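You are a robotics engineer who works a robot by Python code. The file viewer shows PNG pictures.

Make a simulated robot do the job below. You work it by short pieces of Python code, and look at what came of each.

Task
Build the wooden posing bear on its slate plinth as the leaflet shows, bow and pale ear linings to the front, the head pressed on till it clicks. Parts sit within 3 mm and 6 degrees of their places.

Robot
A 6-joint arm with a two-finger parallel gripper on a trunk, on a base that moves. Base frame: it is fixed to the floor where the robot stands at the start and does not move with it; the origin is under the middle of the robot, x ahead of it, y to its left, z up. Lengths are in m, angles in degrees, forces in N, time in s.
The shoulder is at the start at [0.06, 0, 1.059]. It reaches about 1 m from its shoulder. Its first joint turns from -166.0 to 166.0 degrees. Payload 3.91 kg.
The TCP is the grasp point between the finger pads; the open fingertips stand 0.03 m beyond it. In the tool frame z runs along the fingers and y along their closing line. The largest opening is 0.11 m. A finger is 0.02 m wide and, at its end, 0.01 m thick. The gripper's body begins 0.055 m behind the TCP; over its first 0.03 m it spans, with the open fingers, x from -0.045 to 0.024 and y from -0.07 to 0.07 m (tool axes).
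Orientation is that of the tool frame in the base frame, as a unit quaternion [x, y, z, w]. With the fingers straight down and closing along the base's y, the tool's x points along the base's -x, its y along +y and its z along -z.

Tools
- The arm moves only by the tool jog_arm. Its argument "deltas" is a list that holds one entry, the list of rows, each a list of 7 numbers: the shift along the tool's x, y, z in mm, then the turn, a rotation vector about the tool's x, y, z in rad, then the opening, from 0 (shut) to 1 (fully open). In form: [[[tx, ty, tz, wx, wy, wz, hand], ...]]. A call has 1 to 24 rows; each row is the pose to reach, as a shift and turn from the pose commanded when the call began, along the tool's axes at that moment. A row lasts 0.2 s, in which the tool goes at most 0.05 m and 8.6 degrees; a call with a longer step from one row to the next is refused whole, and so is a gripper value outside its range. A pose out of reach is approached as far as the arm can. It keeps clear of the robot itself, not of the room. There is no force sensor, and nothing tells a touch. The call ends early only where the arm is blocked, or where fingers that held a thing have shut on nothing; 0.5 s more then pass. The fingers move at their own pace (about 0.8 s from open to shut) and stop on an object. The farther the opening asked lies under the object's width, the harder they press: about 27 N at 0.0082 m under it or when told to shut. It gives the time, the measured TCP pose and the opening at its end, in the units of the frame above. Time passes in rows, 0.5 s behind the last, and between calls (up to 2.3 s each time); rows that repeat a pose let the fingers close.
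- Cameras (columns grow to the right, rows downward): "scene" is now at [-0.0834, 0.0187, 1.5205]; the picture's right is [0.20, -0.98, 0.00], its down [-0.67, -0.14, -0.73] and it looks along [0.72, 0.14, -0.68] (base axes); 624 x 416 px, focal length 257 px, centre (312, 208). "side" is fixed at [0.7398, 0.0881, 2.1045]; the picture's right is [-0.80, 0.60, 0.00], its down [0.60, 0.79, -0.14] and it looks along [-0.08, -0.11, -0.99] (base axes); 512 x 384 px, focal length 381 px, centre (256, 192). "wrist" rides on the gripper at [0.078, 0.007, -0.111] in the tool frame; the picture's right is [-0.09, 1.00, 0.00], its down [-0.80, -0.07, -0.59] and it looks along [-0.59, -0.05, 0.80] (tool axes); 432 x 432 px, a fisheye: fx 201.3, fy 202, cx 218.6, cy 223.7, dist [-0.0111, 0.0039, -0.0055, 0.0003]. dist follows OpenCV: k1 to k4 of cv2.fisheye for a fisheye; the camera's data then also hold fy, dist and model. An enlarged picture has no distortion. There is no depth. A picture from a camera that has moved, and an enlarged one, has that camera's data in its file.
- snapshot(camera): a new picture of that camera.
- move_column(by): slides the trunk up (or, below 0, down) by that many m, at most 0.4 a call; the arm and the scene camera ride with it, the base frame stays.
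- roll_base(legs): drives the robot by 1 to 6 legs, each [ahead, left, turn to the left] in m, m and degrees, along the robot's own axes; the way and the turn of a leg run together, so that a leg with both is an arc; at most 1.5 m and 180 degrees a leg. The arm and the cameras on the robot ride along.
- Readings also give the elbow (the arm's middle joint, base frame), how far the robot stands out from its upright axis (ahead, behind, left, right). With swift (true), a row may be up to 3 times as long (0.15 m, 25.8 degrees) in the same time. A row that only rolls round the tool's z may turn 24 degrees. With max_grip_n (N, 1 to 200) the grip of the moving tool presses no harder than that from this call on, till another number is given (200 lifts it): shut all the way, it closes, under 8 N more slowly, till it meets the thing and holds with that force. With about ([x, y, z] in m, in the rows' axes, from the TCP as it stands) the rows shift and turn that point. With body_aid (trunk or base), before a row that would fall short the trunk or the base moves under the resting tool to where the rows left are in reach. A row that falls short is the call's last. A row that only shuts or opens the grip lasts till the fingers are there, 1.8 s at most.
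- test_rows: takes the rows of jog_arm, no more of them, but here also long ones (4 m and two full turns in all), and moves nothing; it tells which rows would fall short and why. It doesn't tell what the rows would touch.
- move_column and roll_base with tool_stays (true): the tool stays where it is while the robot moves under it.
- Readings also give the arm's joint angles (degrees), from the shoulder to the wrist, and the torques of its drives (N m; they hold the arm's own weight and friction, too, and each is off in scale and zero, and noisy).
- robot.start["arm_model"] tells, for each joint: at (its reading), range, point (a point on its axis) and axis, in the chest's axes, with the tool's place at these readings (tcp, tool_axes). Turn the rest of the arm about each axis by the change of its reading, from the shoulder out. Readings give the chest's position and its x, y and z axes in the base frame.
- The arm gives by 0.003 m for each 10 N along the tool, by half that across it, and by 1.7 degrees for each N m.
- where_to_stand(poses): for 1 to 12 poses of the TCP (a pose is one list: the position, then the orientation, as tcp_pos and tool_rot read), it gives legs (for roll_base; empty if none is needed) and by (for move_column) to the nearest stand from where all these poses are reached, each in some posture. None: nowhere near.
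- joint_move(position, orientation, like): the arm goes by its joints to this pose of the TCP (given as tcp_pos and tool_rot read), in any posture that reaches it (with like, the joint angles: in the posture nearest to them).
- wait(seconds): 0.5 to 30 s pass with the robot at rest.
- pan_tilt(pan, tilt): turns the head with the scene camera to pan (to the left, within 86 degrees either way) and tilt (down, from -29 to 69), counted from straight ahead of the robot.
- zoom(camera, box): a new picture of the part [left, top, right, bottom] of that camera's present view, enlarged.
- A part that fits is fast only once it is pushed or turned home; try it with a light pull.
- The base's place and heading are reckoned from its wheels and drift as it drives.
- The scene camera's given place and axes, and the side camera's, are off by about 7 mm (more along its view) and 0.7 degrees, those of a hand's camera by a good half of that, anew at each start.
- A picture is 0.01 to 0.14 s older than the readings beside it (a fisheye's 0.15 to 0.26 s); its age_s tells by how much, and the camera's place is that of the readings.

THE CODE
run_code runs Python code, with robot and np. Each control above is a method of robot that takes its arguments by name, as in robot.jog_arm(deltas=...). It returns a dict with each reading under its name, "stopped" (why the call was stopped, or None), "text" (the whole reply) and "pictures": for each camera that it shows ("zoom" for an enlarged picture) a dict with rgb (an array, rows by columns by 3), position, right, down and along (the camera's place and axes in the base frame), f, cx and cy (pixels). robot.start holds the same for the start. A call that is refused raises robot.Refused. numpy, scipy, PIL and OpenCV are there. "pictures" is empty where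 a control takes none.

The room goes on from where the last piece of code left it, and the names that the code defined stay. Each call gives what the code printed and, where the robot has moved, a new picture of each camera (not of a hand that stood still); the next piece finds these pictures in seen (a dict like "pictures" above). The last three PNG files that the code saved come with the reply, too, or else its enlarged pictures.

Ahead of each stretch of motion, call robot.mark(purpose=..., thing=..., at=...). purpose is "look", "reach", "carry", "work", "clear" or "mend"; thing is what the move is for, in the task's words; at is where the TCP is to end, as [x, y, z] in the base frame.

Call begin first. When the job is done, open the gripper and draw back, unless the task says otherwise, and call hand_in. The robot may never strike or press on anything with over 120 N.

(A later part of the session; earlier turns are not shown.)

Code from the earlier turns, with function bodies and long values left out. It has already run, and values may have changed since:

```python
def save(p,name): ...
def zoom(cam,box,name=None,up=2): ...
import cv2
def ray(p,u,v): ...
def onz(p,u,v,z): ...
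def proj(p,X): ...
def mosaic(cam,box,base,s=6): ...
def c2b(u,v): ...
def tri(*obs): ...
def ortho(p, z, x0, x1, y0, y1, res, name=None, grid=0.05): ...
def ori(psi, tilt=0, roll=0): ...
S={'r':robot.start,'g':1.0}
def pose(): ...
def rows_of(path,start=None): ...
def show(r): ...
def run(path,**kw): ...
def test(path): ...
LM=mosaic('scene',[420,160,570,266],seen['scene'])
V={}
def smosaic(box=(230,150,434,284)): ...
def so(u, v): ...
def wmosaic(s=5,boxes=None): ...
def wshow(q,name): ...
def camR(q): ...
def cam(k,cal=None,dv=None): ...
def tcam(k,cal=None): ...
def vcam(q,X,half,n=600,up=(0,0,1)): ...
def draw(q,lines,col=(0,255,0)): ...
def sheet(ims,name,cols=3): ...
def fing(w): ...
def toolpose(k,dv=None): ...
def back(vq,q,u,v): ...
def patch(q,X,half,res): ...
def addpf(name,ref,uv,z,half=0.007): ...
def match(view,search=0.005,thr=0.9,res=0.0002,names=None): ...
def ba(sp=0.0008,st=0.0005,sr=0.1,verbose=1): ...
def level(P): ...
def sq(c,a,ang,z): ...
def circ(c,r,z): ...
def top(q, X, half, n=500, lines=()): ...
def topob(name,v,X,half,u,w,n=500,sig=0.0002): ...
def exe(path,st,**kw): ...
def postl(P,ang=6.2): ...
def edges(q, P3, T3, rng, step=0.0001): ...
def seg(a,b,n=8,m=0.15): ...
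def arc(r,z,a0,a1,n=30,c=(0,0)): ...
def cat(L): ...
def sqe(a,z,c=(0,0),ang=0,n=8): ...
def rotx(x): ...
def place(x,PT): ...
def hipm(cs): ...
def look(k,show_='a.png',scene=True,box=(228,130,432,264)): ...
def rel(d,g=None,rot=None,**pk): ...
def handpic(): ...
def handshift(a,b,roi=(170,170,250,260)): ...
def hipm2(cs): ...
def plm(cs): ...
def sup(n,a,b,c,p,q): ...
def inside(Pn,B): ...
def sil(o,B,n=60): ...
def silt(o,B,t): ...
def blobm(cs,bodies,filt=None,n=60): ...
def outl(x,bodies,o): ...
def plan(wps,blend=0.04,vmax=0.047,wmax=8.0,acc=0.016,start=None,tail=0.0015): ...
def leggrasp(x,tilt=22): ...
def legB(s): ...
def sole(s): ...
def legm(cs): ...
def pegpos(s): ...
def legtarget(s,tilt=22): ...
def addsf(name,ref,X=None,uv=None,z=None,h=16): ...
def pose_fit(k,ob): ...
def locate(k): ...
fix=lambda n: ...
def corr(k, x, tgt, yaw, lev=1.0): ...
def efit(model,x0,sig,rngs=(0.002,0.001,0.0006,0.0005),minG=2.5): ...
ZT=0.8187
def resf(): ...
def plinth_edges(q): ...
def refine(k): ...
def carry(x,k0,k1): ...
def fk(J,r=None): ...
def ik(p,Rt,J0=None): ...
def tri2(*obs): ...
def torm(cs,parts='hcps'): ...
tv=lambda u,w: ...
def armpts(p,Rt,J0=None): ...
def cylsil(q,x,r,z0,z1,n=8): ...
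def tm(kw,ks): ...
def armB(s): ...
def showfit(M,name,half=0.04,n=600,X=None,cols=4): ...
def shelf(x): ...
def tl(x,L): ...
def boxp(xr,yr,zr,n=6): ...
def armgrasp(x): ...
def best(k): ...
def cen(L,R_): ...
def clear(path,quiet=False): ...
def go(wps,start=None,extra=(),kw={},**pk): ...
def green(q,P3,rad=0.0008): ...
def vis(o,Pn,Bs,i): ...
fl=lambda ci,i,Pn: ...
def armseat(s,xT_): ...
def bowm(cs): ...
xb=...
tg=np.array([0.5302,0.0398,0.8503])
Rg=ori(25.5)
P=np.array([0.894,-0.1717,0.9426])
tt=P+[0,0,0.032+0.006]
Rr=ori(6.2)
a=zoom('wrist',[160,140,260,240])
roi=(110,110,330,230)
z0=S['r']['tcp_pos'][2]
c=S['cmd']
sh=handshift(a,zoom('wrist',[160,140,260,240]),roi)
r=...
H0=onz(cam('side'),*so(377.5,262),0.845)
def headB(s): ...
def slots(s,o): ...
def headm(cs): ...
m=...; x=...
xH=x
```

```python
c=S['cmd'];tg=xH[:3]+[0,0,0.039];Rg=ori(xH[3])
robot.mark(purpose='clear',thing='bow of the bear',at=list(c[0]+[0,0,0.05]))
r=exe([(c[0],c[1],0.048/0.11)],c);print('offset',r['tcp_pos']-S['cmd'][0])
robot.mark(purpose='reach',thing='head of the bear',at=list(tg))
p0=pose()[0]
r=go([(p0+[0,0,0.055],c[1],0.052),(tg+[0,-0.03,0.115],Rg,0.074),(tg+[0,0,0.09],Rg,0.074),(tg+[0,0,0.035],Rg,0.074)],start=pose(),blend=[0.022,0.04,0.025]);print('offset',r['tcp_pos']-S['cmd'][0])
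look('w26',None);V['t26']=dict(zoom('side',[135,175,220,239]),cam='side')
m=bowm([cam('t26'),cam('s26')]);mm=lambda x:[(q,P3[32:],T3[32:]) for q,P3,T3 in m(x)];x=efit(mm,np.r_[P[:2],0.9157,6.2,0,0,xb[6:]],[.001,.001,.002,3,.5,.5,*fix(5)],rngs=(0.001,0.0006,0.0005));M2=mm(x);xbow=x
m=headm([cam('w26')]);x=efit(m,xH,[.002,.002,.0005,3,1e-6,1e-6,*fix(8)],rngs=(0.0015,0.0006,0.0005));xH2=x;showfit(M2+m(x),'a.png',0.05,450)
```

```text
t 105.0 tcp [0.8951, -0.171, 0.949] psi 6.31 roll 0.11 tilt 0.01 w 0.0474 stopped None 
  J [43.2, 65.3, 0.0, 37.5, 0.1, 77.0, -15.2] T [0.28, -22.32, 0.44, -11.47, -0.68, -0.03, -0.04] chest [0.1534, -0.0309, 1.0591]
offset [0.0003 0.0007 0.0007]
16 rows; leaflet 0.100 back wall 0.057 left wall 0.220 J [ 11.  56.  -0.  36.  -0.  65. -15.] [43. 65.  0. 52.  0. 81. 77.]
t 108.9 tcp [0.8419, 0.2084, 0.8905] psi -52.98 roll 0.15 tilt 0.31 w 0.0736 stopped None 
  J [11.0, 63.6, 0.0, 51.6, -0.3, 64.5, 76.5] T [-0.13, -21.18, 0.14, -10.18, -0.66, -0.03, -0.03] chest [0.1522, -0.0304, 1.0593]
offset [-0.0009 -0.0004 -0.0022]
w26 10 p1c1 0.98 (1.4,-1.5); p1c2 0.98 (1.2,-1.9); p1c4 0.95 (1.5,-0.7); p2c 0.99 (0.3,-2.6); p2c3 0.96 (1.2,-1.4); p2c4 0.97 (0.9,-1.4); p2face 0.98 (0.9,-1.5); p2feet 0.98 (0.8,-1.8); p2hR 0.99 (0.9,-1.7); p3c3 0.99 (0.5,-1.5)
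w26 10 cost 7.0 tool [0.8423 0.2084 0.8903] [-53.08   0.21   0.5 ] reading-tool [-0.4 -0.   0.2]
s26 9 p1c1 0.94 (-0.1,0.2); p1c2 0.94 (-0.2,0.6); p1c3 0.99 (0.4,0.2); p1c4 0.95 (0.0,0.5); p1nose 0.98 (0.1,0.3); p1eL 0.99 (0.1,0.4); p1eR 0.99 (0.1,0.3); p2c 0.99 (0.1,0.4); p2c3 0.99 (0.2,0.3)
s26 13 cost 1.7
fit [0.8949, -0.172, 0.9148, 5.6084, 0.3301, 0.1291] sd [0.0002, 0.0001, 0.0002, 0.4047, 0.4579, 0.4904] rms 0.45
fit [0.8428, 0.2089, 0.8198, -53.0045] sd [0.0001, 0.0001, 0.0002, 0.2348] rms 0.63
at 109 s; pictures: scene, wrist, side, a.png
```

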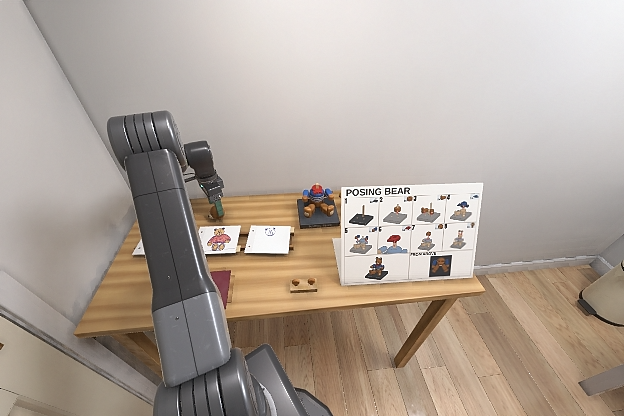

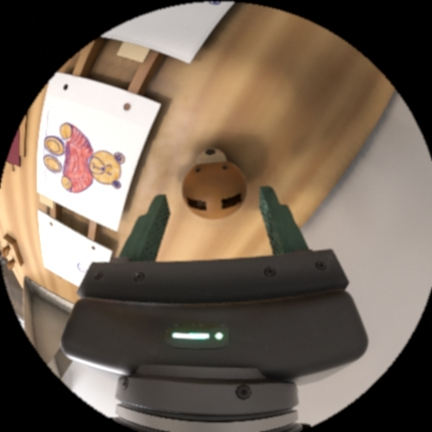

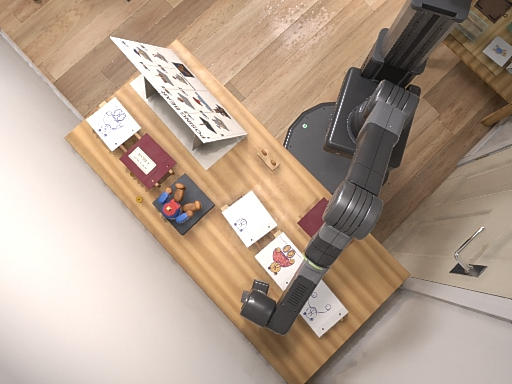

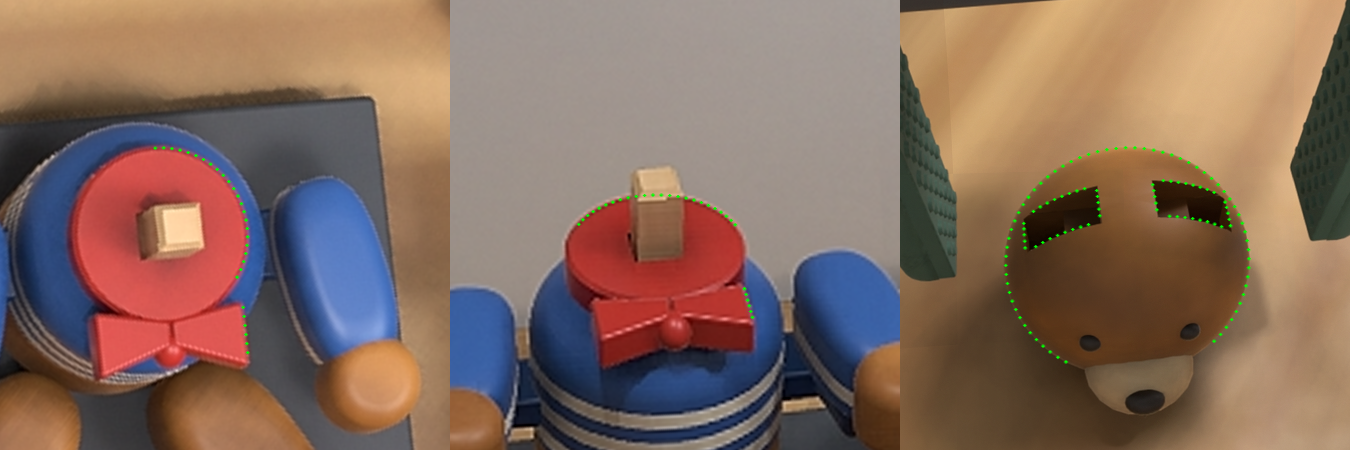

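```python
q,P3,T3=m(xH2)[0];v26=vcam(q,P3.mean(0),0.05,450);v9=vcam(cam('s9'),H0,0.042,500);tv=lambda u,w:proj(cam('side'),[H0[0]+0.042-w*0.000168,H0[1]+0.042-u*0.000168,H0[2]])[0]
for X in (tri((v26,289,331),(v9,123,293),(cam('side'),*tv(176,386))),tri((v26,190,343),(cam('side'),*tv(97,283))),tri((v26,245,402),(v9,48,311),(cam('side'),*tv(95,377)))):
    print(rotx(xH).inv().apply(X[0]-xH[:3]),X[1])
tg=np.r_[xH2[:2],0.8585];Rg=ori(-53.1)
r=go([(tg,Rg,0.068)],start=toolpose('w26'),extra=[0],tail=0.003);print('offset',r['tcp_pos']-S['cmd'][0])
P=np.array([0.8943,-0.1718,0.9426]);tt=P+[0,0,0.039+0.007];Rr=ori(6.2)
if 0.052<r['width']<0.06:
    robot.mark(purpose='carry',thing='head of the bear',at=[P[0],P[1],0.963])
    r=go([(tg+[0,-0.005,0.12],Rg),(tt+[-0.008,0.07,0.03],Rr),(tt+[0,0,0.028],Rr),(tt,Rr)],blend=[0.06,0.03,0.014]);print('offset',r['tcp_pos']-S['cmd'][0])
    look('w27',None);refine('w27')
    t,Rt=toolpose('w27');x=np.r_[t-[0,0,0.039],6.2,0,0,xH[6:]]
    for it in range(2):
        m=headm([cam('w27'),cam('s27')]);x=efit(m,x,[.002,.002,.002,3,1,3,*fix(8)],rngs=(0.002,0.001,0.0006,0.0005))
    xl=x;showfit(m(x),'a.png',0.05,600)
    print('offset',(x[:3]-P)*1000,'in tool',Rt.inv().apply(x[:3]-t))
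```

```text
[-0.0227 -0.0108  0.0302] [0.0004, 0.0004, 0.0001]
[-0.0229  0.0106  0.0313] [0.0, 0.0]
[-0.0336 -0.0001  0.0193] [0.0003, 0.0005, 0.0002]
t 111.0 tcp [0.8423, 0.2078, 0.8583] psi -53.08 roll -0.41 tilt -0.56 w 0.056 stopped None 
  J [11.3, 66.6, 0.0, 50.8, 0.6, 62.9, 75.9] T [-0.3, -21.08, 0.09, -10.28, -0.67, -0.01, -0.02] chest [0.1522, -0.0304, 1.0593]
offset [-0.0005 -0.0011 -0.0002]
17 rows; leaflet 0.099 back wall 0.058 left wall 0.220 J [ 11.  55.  -0.  34.  -0.  62. -15.] [43. 66.  0. 51.  0. 84. 77.]
t 115.4 tcp [0.8936, -0.1712, 0.9865] psi 5.96 roll 0.37 tilt -0.44 w 0.056 stopped None 
  J [43.3, 63.6, 0.0, 34.6, 0.2, 82.3, -15.0] T [-0.3, -22.24, 0.42, -12.02, -0.77, -0.01, 0.03] chest [0.1532, -0.032, 1.0581]
offset [-0.0007  0.0006 -0.0021]
w27 9 p1c3 0.99 (-0.4,1.6); p1eL 0.96 (-0.8,2.2); p1eR 0.93 (-0.8,2.0); lab1 0.98 (0.1,0.8); lab2 0.98 (0.3,0.4); lab3 0.98 (0.2,0.5); nut 0.99 (0.2,0.9); lab4 1.00 (0.1,0.8); lab5 1.00 (0.1,0.8)
w27 9 cost 3.6 tool [ 0.8944 -0.1722  0.9866] [ 6.01  0.26 -0.4 ] reading-tool [-0.8  1.  -0.1]
s27 2 p1c1 0.97 (-0.2,0.2); p1c3 0.99 (0.4,0.3)
s27 5 cost 1.3
w27 edges 65 cost 7.8 tool [ 0.8945 -0.1724  0.9865] [ 6.01  0.31 -0.41] reading-tool [-0.9  1.2 -0. ]
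fit [0.8939, -0.1723, 0.9483, 6.0857, -0.2435, -0.7325] sd [0.0001, 0.0001, 0.0001, 0.2065, 0.1478, 0.1743] rms 0.52
fit [0.8939, -0.1723, 0.9483, 6.0683, -0.2743, -0.7498] sd [0.0001, 0.0001, 0.0001, 0.2067, 0.1486, 0.1741] rms 0.52
offset [-0.3725 -0.5231  5.7212] in tool [ 0.0002 -0.      0.0382]
at 115 s; pictures: scene, wrist, side, a.png
```

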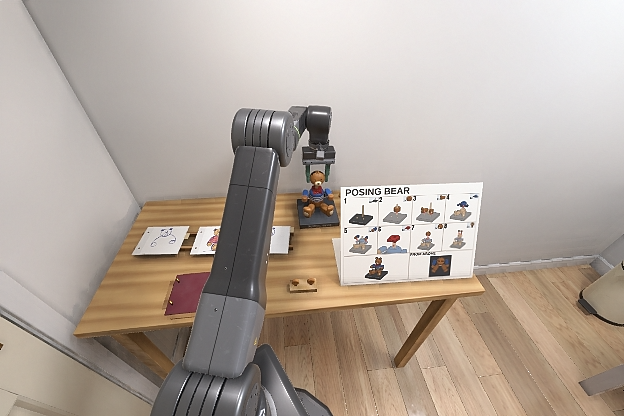

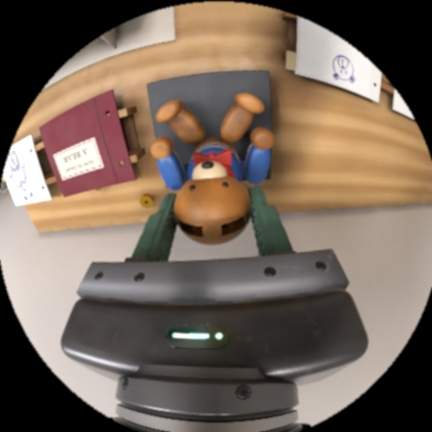

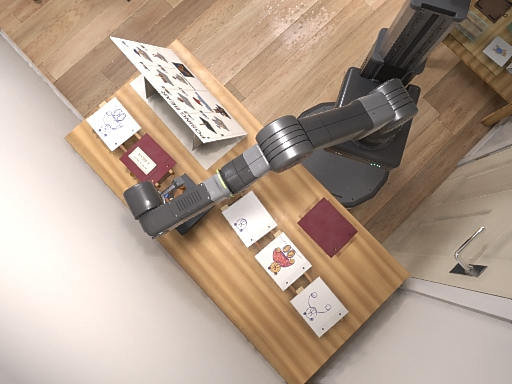

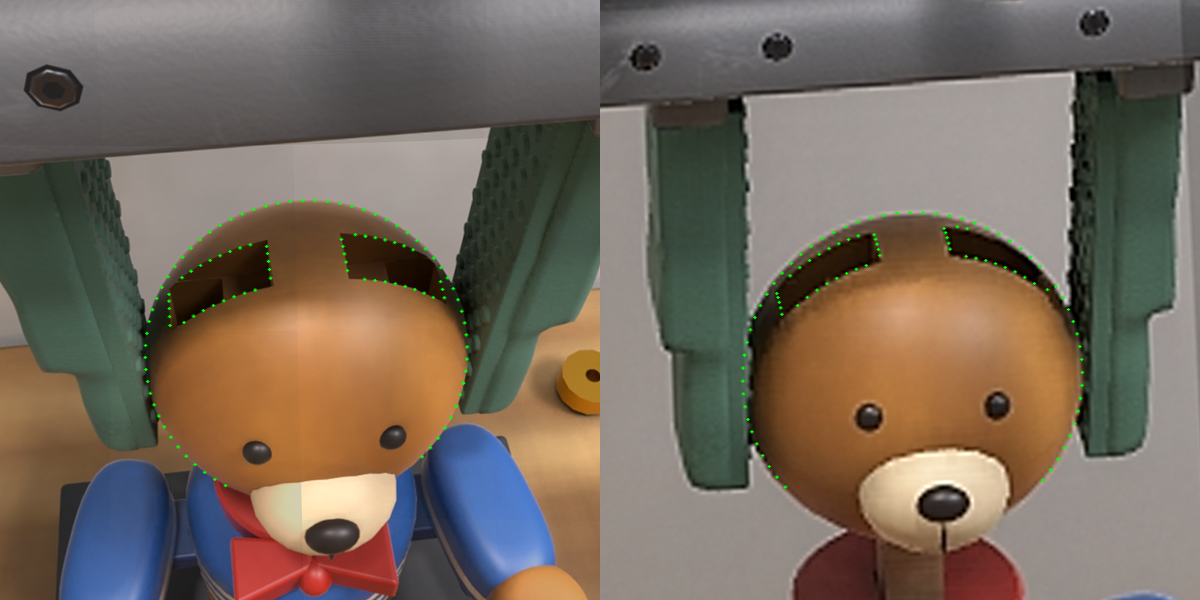

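```python
a=zoom('wrist',[160,150,260,250]);roi=(110,60,330,220);z0=S['r']['tcp_pos'][2]
ts,Rs=corr('w27',xl,np.r_[P[0],P[1]-0.0001,0.9239],6.2,0.6);print(ts,toolpose('w27')[0])
r=go([(ts+[0,0,0.021],Rs),(ts+[0,0,0.0125],Rs)],start=toolpose('w27'),vmax=0.003,acc=0.004,blend=0.001)
sh=handshift(a,zoom('wrist',[160,150,260,250]),roi);print(sh,z0-r['tcp_pos'][2])
if z0-r['tcp_pos'][2]>0.0098 and abs(sh[1])<3:
    r=rel([0,0,-0.0135],vmax=0.004,acc=0.004);print(handshift(a,zoom('wrist',[160,150,260,250]),roi),z0-r['tcp_pos'][2])
p=zoom('scene',[265,150,369,219],'b.png',1)
```

```text
[ 0.8951 -0.1721  0.9621] [ 0.8945 -0.1724  0.9865]
t 116.6 tcp [0.8942, -0.1728, 0.9773] psi 5.96 roll 0.26 tilt -0.56 w 0.056 stopped None 
  J [43.3, 64.2, 0.0, 35.0, 0.0, 81.3, -14.9] T [-1.89, -20.75, 0.27, -11.89, -0.46, -0.05, 0.02] chest [0.1529, -0.0321, 1.0581]
(-1, 0, 0.96) 0.009200000000000097
at 117 s; pictures: scene, wrist, side, b.png
```

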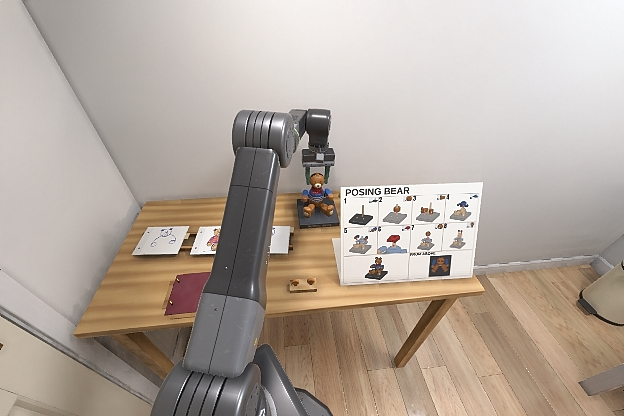

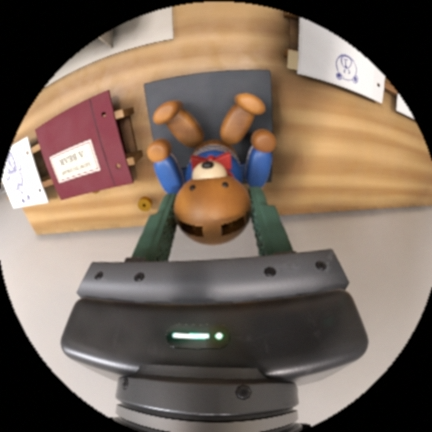

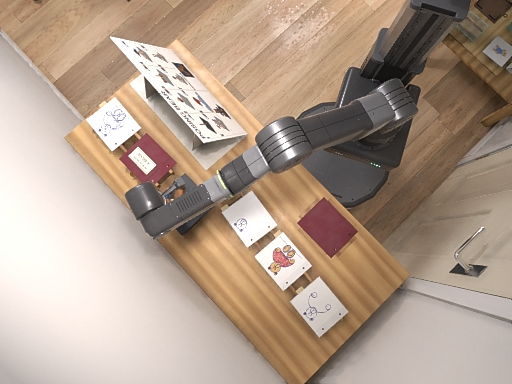

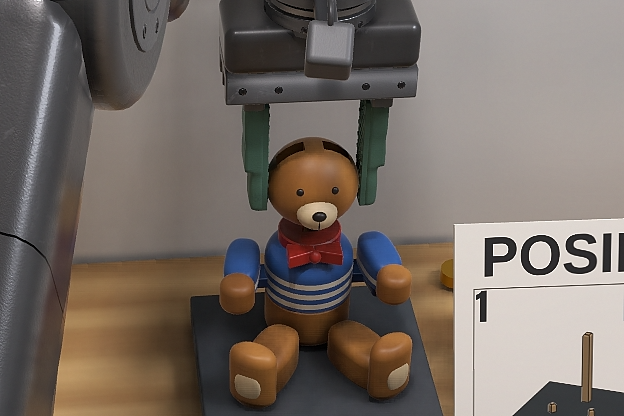

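```python
r=rel([-0.0002,-0.0007,-0.006],vmax=0.003,acc=0.004);d1=z0-r['tcp_pos'][2];print(handshift(a,zoom('wrist',[160,150,260,250]),roi),d1)
if d1>0.0135:
    robot.mark(purpose='work',thing='head of the bear',at=[P[0],P[1],0.962])
    r=rel([0,0,-0.0105],vmax=0.004,acc=0.004);print(handshift(a,zoom('wrist',[160,150,260,250]),roi),z0-r['tcp_pos'][2])
def headz(k,x0):
    V[k]=smosaic((228,130,432,264));match(k,0.003);locate(k)
    m=headm([cam(k)]);x=efit(m,x0,[.0002,.001,.003,2,1,.5,*fix(8)],rngs=(0.002,0.001,0.0005));showfit(m(x),'a.png',0.05,500,X=[0.894,-0.172,0.94]);return x
x=headz('s28',np.r_[P[:2],0.9483-(z0-r['tcp_pos'][2]),6.2,0,0,xH[6:]])
```

```text
t 117.4 tcp [0.894, -0.1729, 0.972] psi 5.96 roll 0.38 tilt -0.67 w 0.056 stopped None 
  J [43.3, 64.7, 0.0, 34.9, 0.1, 81.0, -15.0] T [-0.44, -20.12, 0.18, -11.11, -0.63, -0.34, -0.03] chest [0.1525, -0.0308, 1.059]
(0, 0, 0.95) 0.014500000000000068
t 118.4 tcp [0.8949, -0.1711, 0.9653] psi 6.07 roll 0.25 tilt -0.45 w 0.056 stopped None 
  J [43.3, 65.0, 0.0, 35.5, 0.2, 80.0, -15.1] T [0.4, -16.18, 0.16, -6.91, -0.37, 0.15, 0.0] chest [0.1522, -0.0306, 1.0591]
(0, 0, 0.93) 0.021199999999999997
s28 2 p1c1 0.97 (-0.4,0.2); p1c3 0.99 (0.4,0.4)
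s28 5 cost 1.6
fit [0.8943, -0.172, 0.9256, 6.1375, -0.1138, -0.0815] sd [0.0002, 0.0002, 0.0002, 0.6345, 0.3089, 0.366] rms 0.34
at 118 s; pictures: scene, wrist, side, a.png
```

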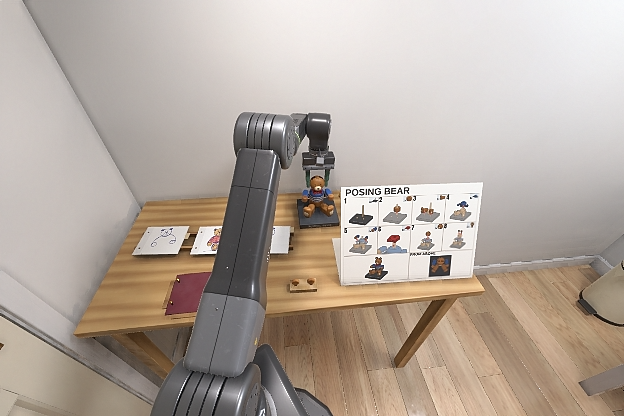

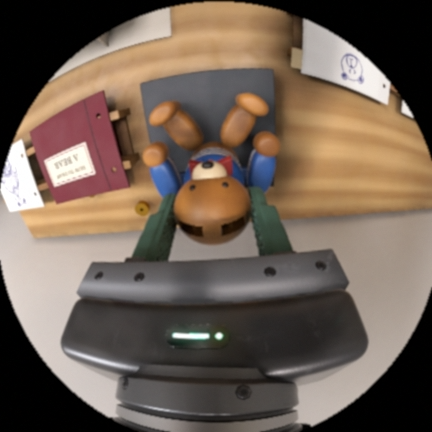

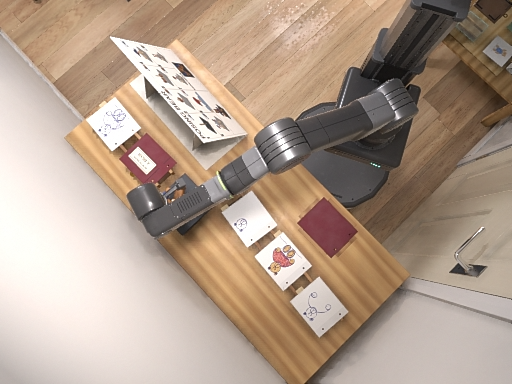

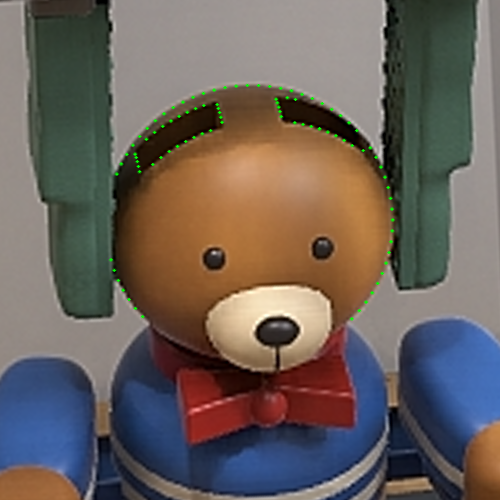

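```python
r=rel([0,0,-0.008],vmax=0.003,acc=0.004);print(handshift(a,zoom('wrist',[160,150,260,250]),roi),z0-r['tcp_pos'][2])
def force(r,T0=(-0.1,-22.3,0.4,-11.9,-0.75,0,0)):
    o,t,R=fk(r['joint angles'],r);p=t+R@[0,0,0.02];Jm=np.array([np.cross(o[j][1],p-o[j][0]) for j in(0,1,3)]);d=(np.array(r['joint torques'])-T0)[[0,1,3]]
    return np.round(np.linalg.solve(Jm,d),1)
print('force',force(r))
x=headz('s29',x)
```

```text
t 119.5 tcp [0.8948, -0.1711, 0.9649] psi 6.07 roll 0.24 tilt -0.22 w 0.0564 stopped None 
  J [43.4, 65.2, 0.0, 35.4, 0.2, 79.7, -15.1] T [1.48, -9.8, 0.18, -0.2, 0.12, -0.14, -0.02] chest [0.1499, -0.0304, 1.0587]
(0, 0, 0.93) 0.021600000000000064
force [-19.7   2.7 -14.3]
s29 2 p1c1 0.97 (-0.2,0.3); p1c3 0.99 (0.5,0.1)
s29 5 cost 1.0
fit [0.8943, -0.1721, 0.9255, 6.0016, -0.3805, -0.0781] sd [0.0002, 0.0002, 0.0002, 0.6338, 0.316, 0.367] rms 0.37
at 119 s; pictures: scene, wrist, side, a.png
```

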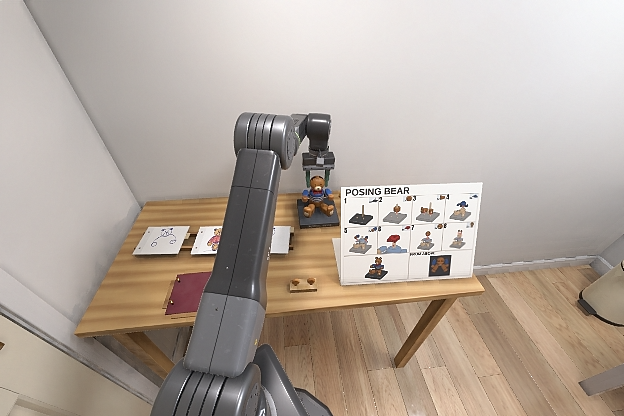

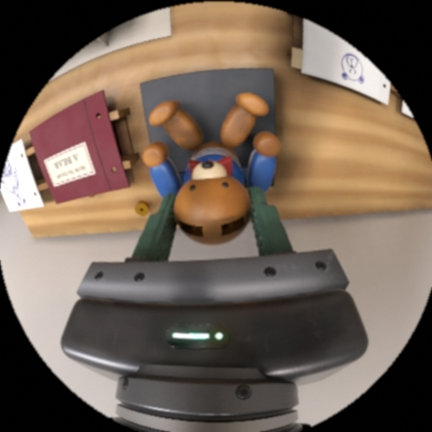

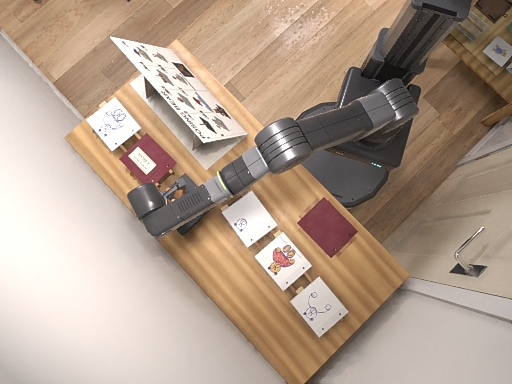

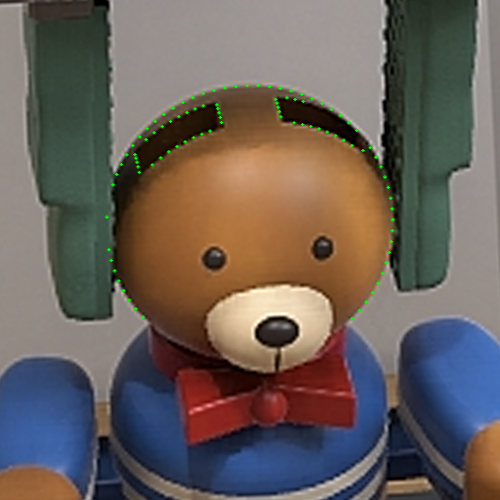

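```python
r=rel([0,0,0.016],vmax=0.006,acc=0.005);print(handshift(a,zoom('wrist',[160,150,260,250]),roi),z0-r['tcp_pos'][2]);print('force',force(r),'offset',r['tcp_pos']-S['cmd'][0])
x=headz('s30',np.r_[x[:2],0.9255+0.0216-(z0-r['tcp_pos'][2]),x[3:]])
sheet([vcam(cam(k),[0.86,-0.172,0.9],0.11,700)['rgb'] for k in('s29','s30')],'b.png')
```

```text
t 120.4 tcp [0.8951, -0.1712, 0.965] psi 5.96 roll 0.39 tilt -0.90 w 0.0561 stopped None 
  J [43.3, 65.0, 0.0, 35.3, 0.2, 80.5, -15.0] T [-0.06, -25.01, 0.44, -14.8, -1.08, -0.26, 0.03] chest [0.1537, -0.0314, 1.0589]
(0, 1, 0.93) 0.021500000000000075
force [ 5.4 -1.4  2.9] offset [ 0.0002  0.0016 -0.0011]
s30 2 p1c1 0.97 (-0.2,0.1); p1c3 0.99 (0.6,0.2)
s30 5 cost 1.6
fit [0.8943, -0.1722, 0.9257, 5.9171, -0.1316, 0.1526] sd [0.0002, 0.0002, 0.0002, 0.6385, 0.3106, 0.3677] rms 0.35
at 120 s; pictures: scene, wrist, side, a.png, b.png
```

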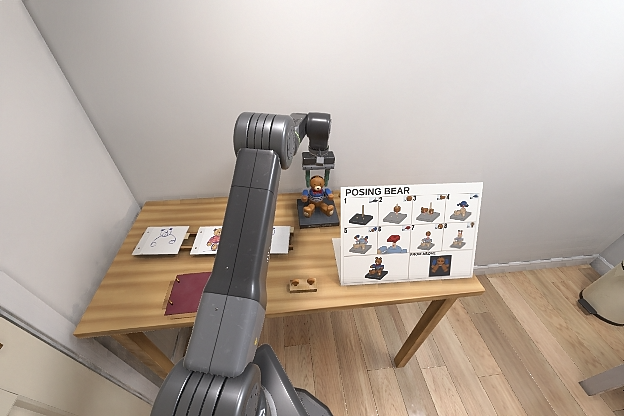

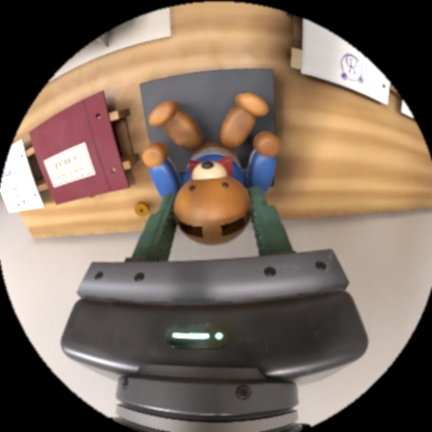

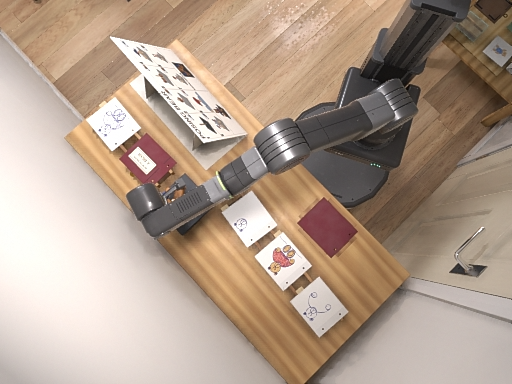

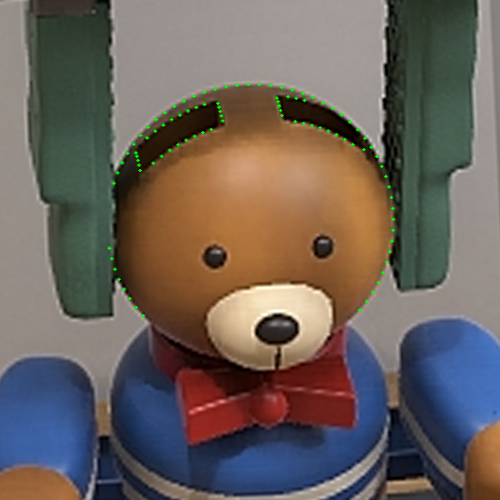

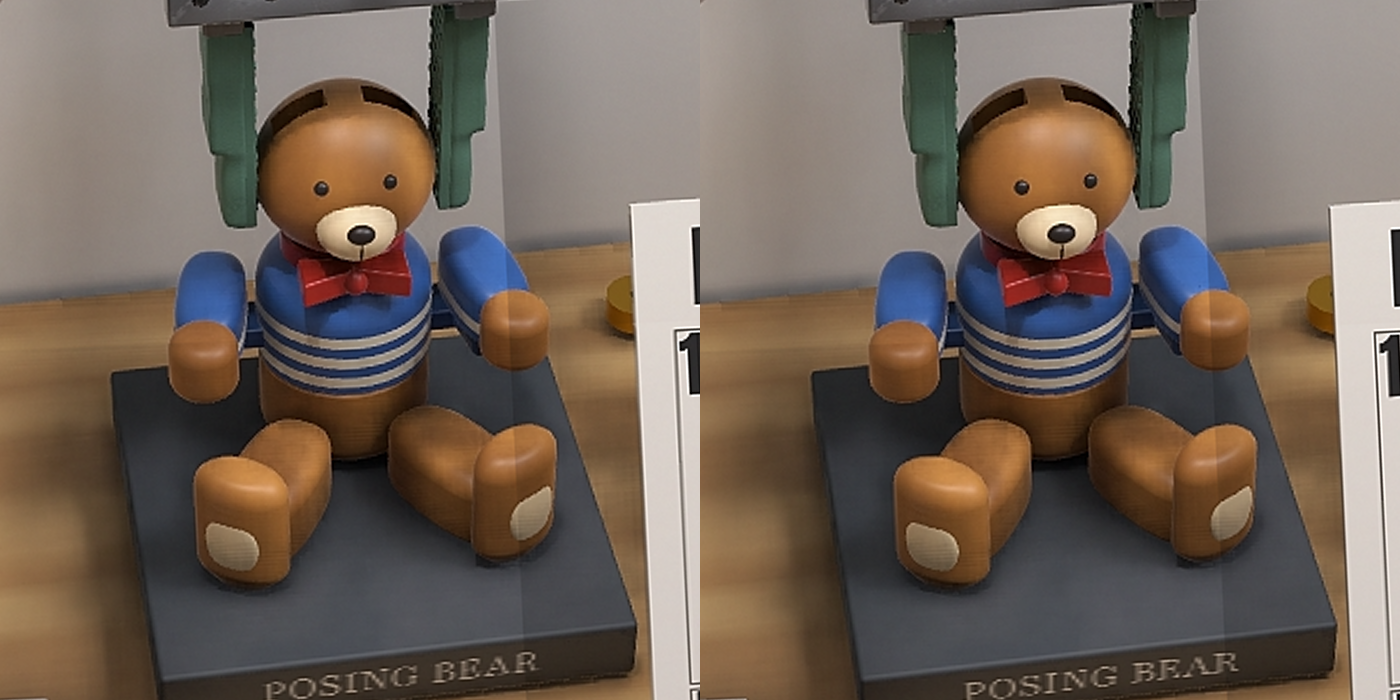

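```python
r=rel([-0.0012,0,0.0022],vmax=0.003,acc=0.004);print(handshift(a,zoom('wrist',[160,150,260,250]),roi),z0-r['tcp_pos'][2]);print('force',force(r),'offset',r['tcp_pos']-S['cmd'][0])
x=headz('s31',np.r_[x[:2],0.9255+0.0216-(z0-r['tcp_pos'][2]),x[3:]])
E0=onz(cam('side'),*so(723,575),0.848)
sheet([top(cam('side'),E0,0.05,560),vcam(cam('w16'),E0,0.05,560)['rgb'],vcam(cam('w23'),E0,0.05,560)['rgb'],vcam(cam('s1'),E0,0.05,560)['rgb'],top(cam('w1'),E0,0.05,560),cv2.resize(LM['rgb'][290:335,755:800],(560,560),interpolation=cv2.INTER_CUBIC)],'b.png')
```

```text
t 121.1 tcp [0.8936, -0.1725, 0.967] psi 6.07 roll 0.61 tilt -0.66 w 0.0561 stopped None 
  J [43.4, 64.7, 0.0, 35.7, 0.3, 80.2, -15.2] T [2.88, -26.61, 0.41, -15.11, -1.51, 0.25, -0.06] chest [0.153, -0.0323, 1.0589]
(0, 1, 0.94) 0.019500000000000073
force [ 3.2 -5.1  5.4] offset [-0.0001  0.0003 -0.0013]
s31 2 p1c1 0.97 (0.2,0.2); p1c3 0.99 (0.5,0.3)
s31 5 cost 1.0
fit [0.8943, -0.1722, 0.9274, 5.7781, -0.2083, 0.2241] sd [0.0002, 0.0002, 0.0002, 0.6431, 0.3062, 0.368] rms 0.37
at 121 s; pictures: scene, wrist, side, a.png, b.png
```

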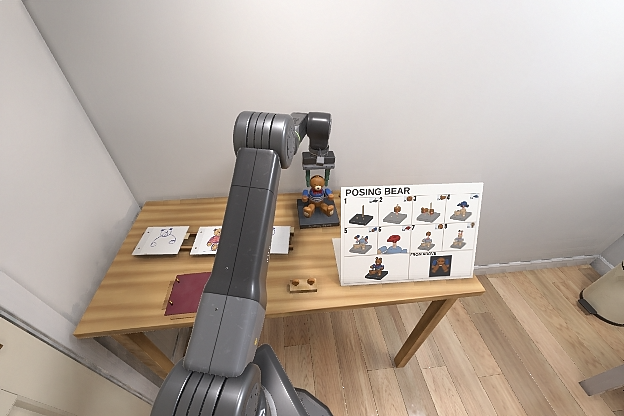

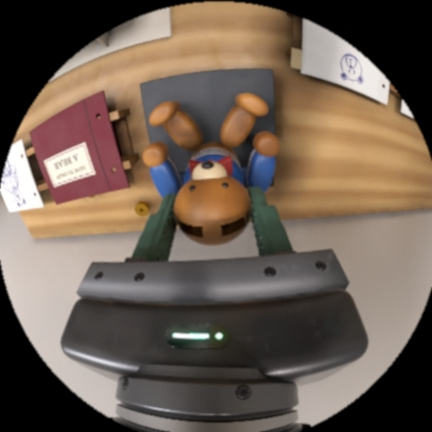

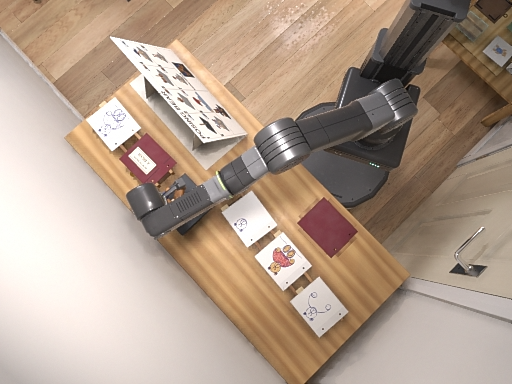

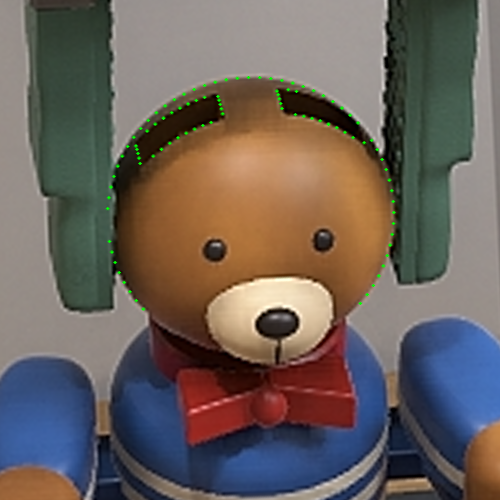

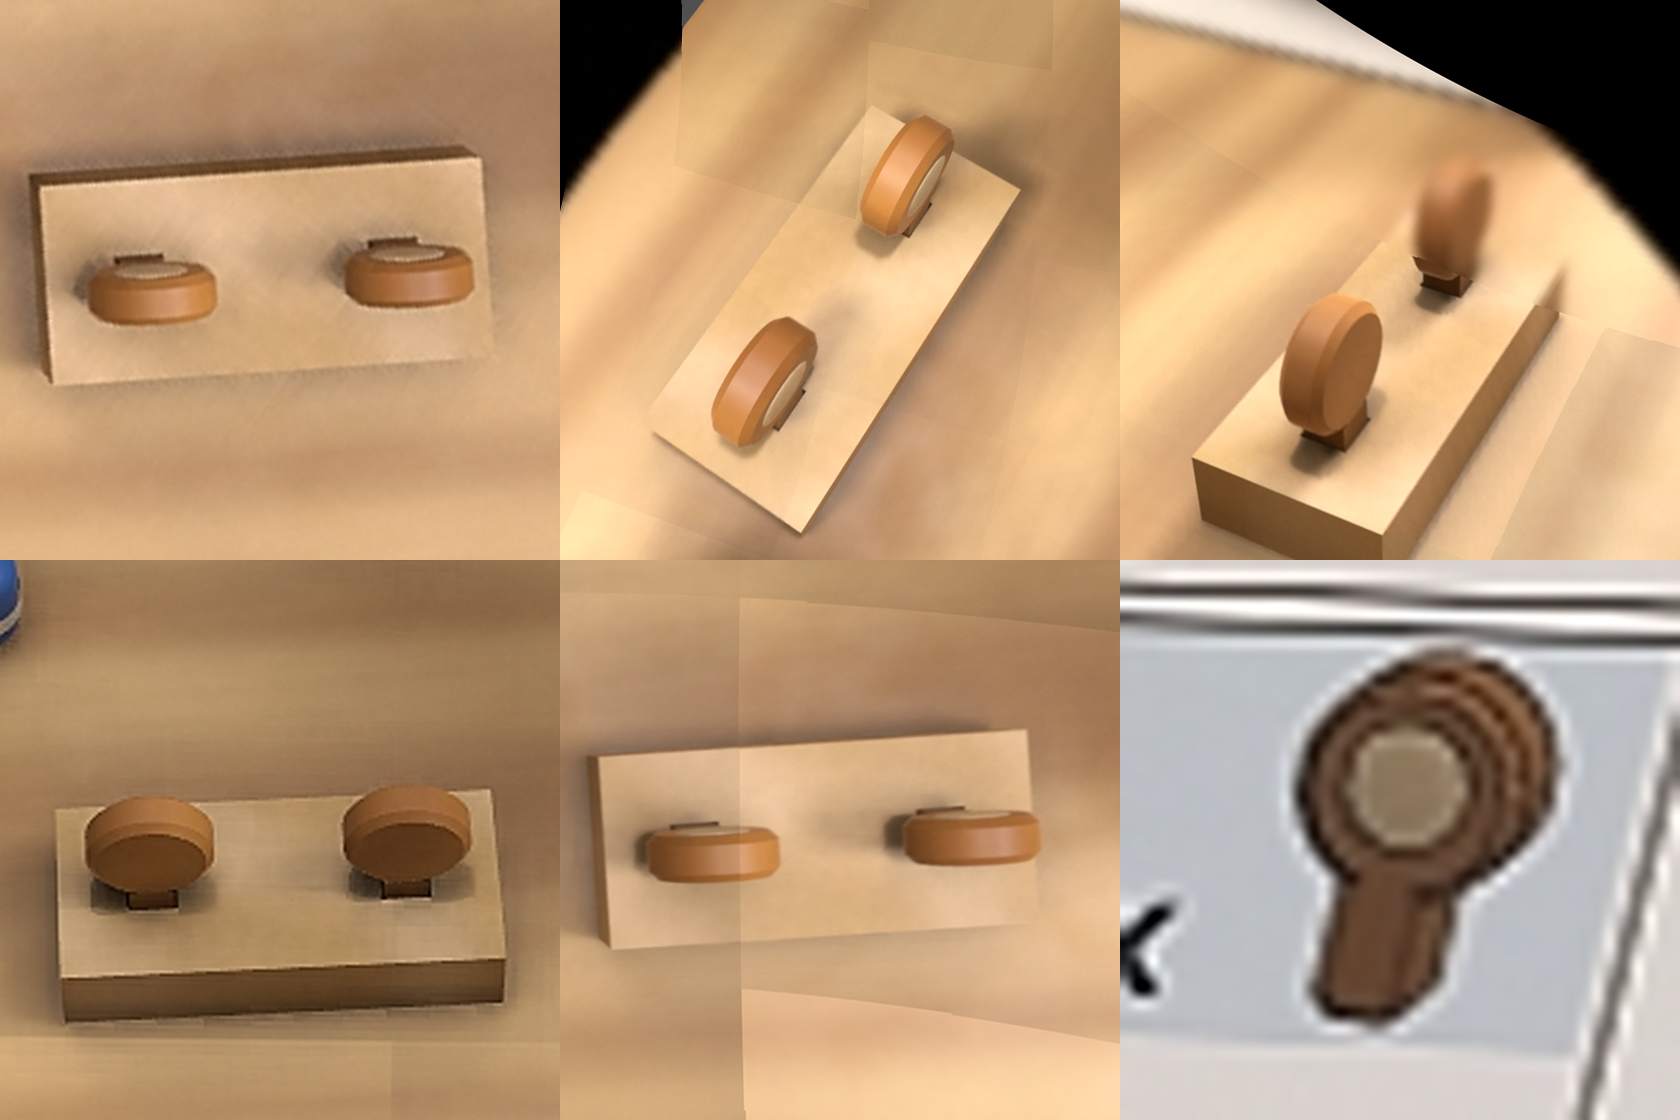

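```python
def fz(r):
    T=r['joint torques'];return 'up force by J2 %.1f, by J4 %.1f'%(-(T[1]+22.2)*2/0.71,-(T[3]+11.9)/0.343)
robot.mark(purpose='mend',thing='head of the bear',at=[P[0],P[1],0.985])
r=rel([0.0005,0.0003,0.004],vmax=0.004,acc=0.004);print(handshift(a,zoom('wrist',[160,150,260,250]),roi),z0-r['tcp_pos'][2],fz(r),r['tcp_pos']-S['cmd'][0])
x=headz('s32',np.r_[x[:2],0.9255+0.0216-(z0-r['tcp_pos'][2]),x[3:]])
```

```text
t 121.7 tcp [0.8941, -0.1712, 0.9735] psi 6.07 roll 0.36 tilt -0.32 w 0.0561 stopped None 
  J [43.4, 64.2, 0.0, 35.6, 0.2, 80.5, -15.1] T [2.19, -22.75, 0.51, -12.91, -1.21, 0.53, -0.02] chest [0.1526, -0.0323, 1.0591]
(0, 1, 0.95) 0.013000000000000012 up force by J2 1.5, by J4 2.9 [-0.0001  0.0013  0.0012]
s32 2 p1c1 0.97 (0.1,0.2); p1c3 0.99 (0.5,0.2)
s32 4 cost 0.8
fit [0.8943, -0.1721, 0.9345, 5.8114, -0.2445, 0.1644] sd [0.0002, 0.0002, 0.0002, 0.6433, 0.3058, 0.3693] rms 0.39
at 122 s; pictures: scene, wrist, side, a.png
```

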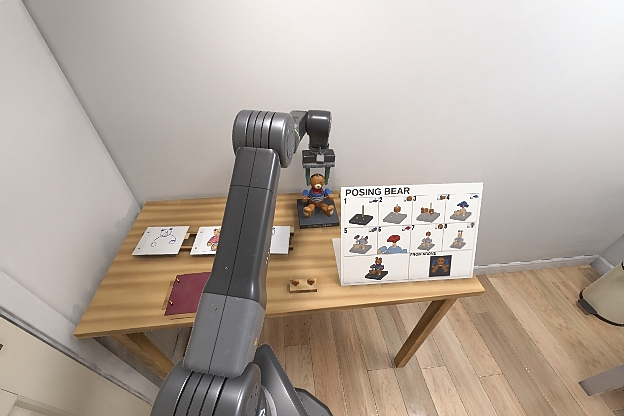

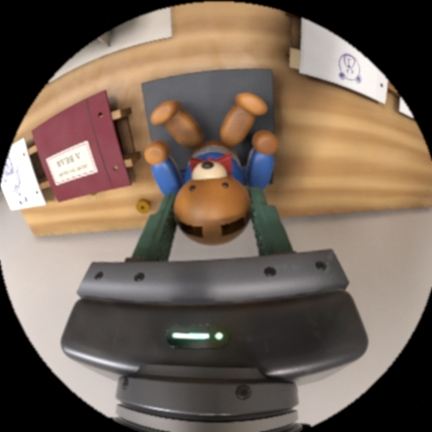

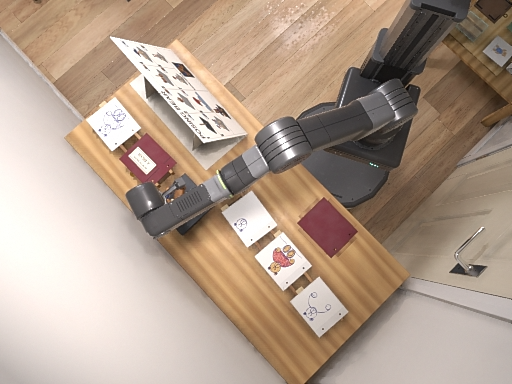

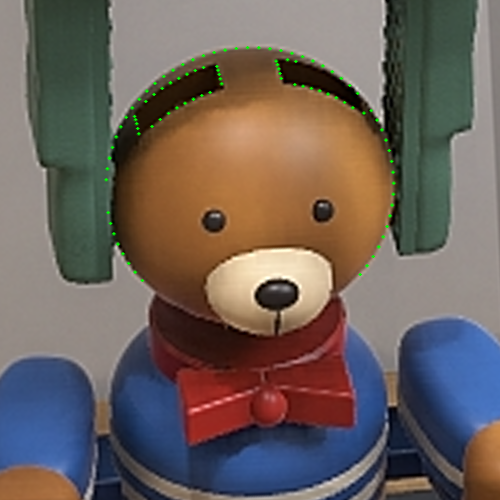

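```python
c=S['cmd'];g=S['g'];d=np.array([0,0.0003,0])
r=exe([(c[0]+d+[0,0,z],c[1],g) for z in(0.003,0.0075,0.01,0.0095,0.007,0.004,0.002)],c);d1=z0-r['tcp_pos'][2];print(d1,fz(r))
if d1>0.0088:
    robot.mark(purpose='work',thing='head of the bear',at=[P[0],P[1],0.964])
    r=rel([0,0,-0.0235],vmax=0.0035,acc=0.004);print(handshift(a,zoom('wrist',[160,150,260,250]),roi),z0-r['tcp_pos'][2],fz(r),r['tcp_pos']-S['cmd'][0])
x=headz('s33',np.r_[x[:2],0.9255+0.0216-(z0-r['tcp_pos'][2]),x[3:]])
```

```text
t 123.3 tcp [0.8947, -0.172, 0.9758] psi 5.96 roll 0.26 tilt -0.56 w 0.0561 stopped None 
  J [43.3, 64.3, 0.0, 35.0, 0.1, 81.2, -15.0] T [0.95, -20.55, 0.03, -10.06, -0.6, 0.27, -0.07] chest [0.1539, -0.0308, 1.0604]
0.010700000000000043 up force by J2 -4.6, by J4 -5.4
9 rows; leaflet 0.100 back wall 0.055 left wall 0.450 J [ 43.  64.  -0.  35.   0.  78. -15.] [ 43.  66.   0.  37.   0.  81. -15.]
t 125.0 tcp [0.8946, -0.1721, 0.9648] psi 6.07 roll 0.36 tilt -0.32 w 0.0561 stopped None 
  J [43.4, 65.1, 0.0, 35.4, 0.2, 79.8, -15.1] T [2.21, -9.22, 0.16, -0.82, -0.04, -0.07, -0.02] chest [0.1502, -0.0301, 1.0594]
(0, 1, 0.93) 0.021700000000000053 up force by J2 -36.6, by J4 -32.3 [0.0004 0.0001 0.014 ]
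s33 2 p1c1 0.97 (-0.2,0.3); p1c3 0.99 (0.4,0.2)
s33 5 cost 0.9
fit [0.8943, -0.1722, 0.9254, 6.035, -0.341, -0.0794] sd [0.0002, 0.0002, 0.0002, 0.6423, 0.3143, 0.3699] rms 0.39
at 125 s; pictures: scene, wrist, side, a.png
```

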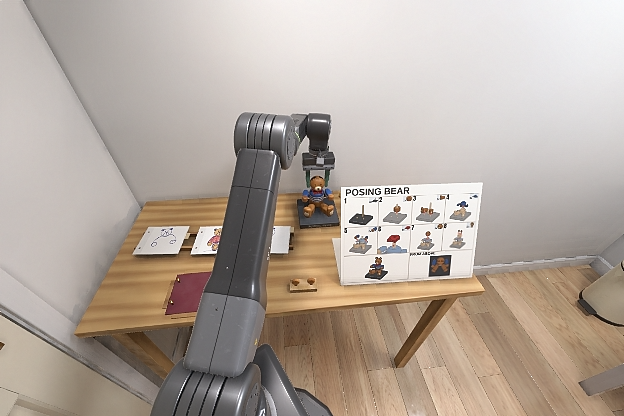

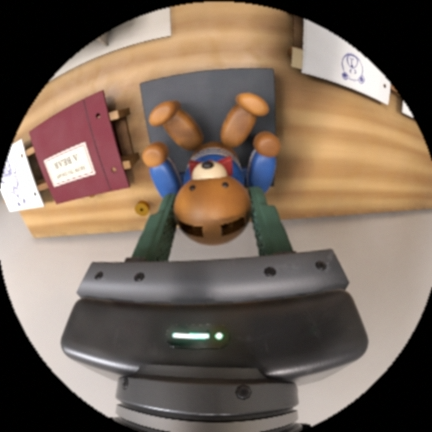

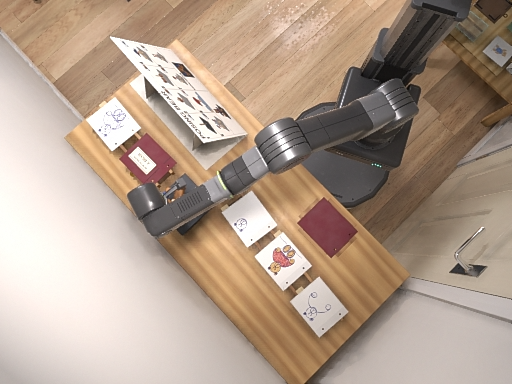

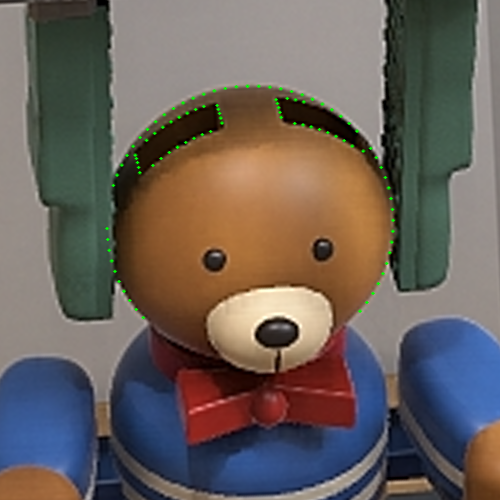

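```python
r=rel([0,0.0003,0.0138],vmax=0.006,acc=0.005);print(handshift(a,zoom('wrist',[160,150,260,250]),roi),z0-r['tcp_pos'][2],fz(r),r['tcp_pos']-S['cmd'][0])
xHd=headz('s34',x)
# ear frame: origin at the disc's centre, x along its axis, z up; a disc with chamfered rims
def earpts(s,o,n=56):
    R_,h,ch=s[:3];v=-o/np.linalg.norm(o);e1=np.cross(v,[0.3,1,0.01]);e1/=np.linalg.norm(e1);e2=np.cross(v,e1)
    t=np.linspace(0,2*np.pi,n,endpoint=False)+0.03;n0=np.cos(t)[:,None]*e1+np.sin(t)[:,None]*e2;N=n0
    for i in range(3):
        rr=np.hypot(N[:,1],N[:,2]);k=np.abs(N[:,0])>rr;r_=np.where(k,R_-ch,R_);Pn=np.c_[np.sign(N[:,0])*np.where(k,h,h-ch),r_*N[:,1]/rr,r_*N[:,2]/rr];d=Pn-o;N=n0-v*((n0*d).sum(1)/(d@v))[:,None]
    return Pn,np.cross(v,n0)
def earm(cs):
    mk={}
    def m(x):
        out=[]
        for ci,q in enumerate(cs):
            Pn,T=earpts(x[6:],rotx(x).inv().apply(q['position']-x[:3]))
            if ci not in mk:mk[ci]=~green(q,tl(x,Pn))&(Pn[:,2]>-0.009)
            out.append((q,*place(x,(Pn[mk[ci]],T[mk[ci]]))))
        return out
    return m
tv=lambda u,w:proj(cam('side'),[E0[0]+0.05-w*0.1/560,E0[1]+0.05-u*0.1/560,E0[2]])[0];v1=vcam(cam('s1'),E0,0.05,560)
e1=tri((cam('side'),*tv(152,292)),(v1,150,284))[0];e2=tri((cam('side'),*tv(409,275)),(v1,407,272))[0];MM=[];xe=[]
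for e in(e1,e2):
    m=earm([cam(k) for k in('side','s1','w1','w16')]);x=efit(m,[*e,3.7,0,0,0.0115,0.004,0.0015],[.002,.002,.002,2,1e-6,1,.0005,.0005,.0005],rngs=(0.001,0.0006,0.0004));xe.append(x);MM+=m(x)
showfit(MM,'a.png',0.02,300)
# inner shelf of the head's recess
v2,v7,v9=[vcam(cam(k),H0,0.042,500) for k in('w2','w7','s9')];tv=lambda u,w:proj(cam('side'),[H0[0]+0.042-w*0.000168,H0[1]+0.042-u*0.000168,H0[2]])[0]
X=tri((cam('side'),*tv(294,314)),(v9,267,241),(v2,203,247));print(rotx(xH).inv().apply(X[0]-xH[:3]),X[1],rotx(xH).inv().apply(onz(cam('side'),*tv(190,181),X[0][2])-xH[:3]))
```

```text
t 126.0 tcp [0.8947, -0.172, 0.9648] psi 5.96 roll 0.26 tilt -0.56 w 0.0561 stopped None 
  J [43.3, 64.6, 0.0, 36.0, 0.2, 79.7, -15.0] T [-0.93, -23.22, 0.38, -10.91, -0.74, 1.11, 0.04] chest [0.1538, -0.0316, 1.0585]
(0, 1, 0.93) 0.021700000000000053 up force by J2 2.9, by J4 -2.9 [ 0.0005 -0.0001  0.0002]
s34 2 p1c1 0.97 (-0.2,0.0); p1c3 0.99 (0.5,0.0)
s34 4 cost 0.8
fit [0.8943, -0.1721, 0.9256, 5.9438, -0.1743, -0.1223] sd [0.0002, 0.0002, 0.0002, 0.6308, 0.3095, 0.365] rms 0.39
fit [0.5355, -0.1021, 0.8493, 3.1052, -0.2214, 0.0113, 0.0041, 0.0016] sd [0.0, 0.0, 0.0001, 0.2927, 0.5239, 0.0] rms 0.48
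fit [0.5385, -0.1479, 0.8492, 3.3012, -0.1832, 0.0113, 0.0042, 0.0016] sd [0.0, 0.0, 0.0001, 0.2915, 0.5493, 0.0] rms 0.51
[ 0.0004 -0.0146  0.0403] [0.0004, 0.0001, 0.0004] [0.0001 0.0136 0.0405]
at 126 s; pictures: scene, wrist, side, a.png
```

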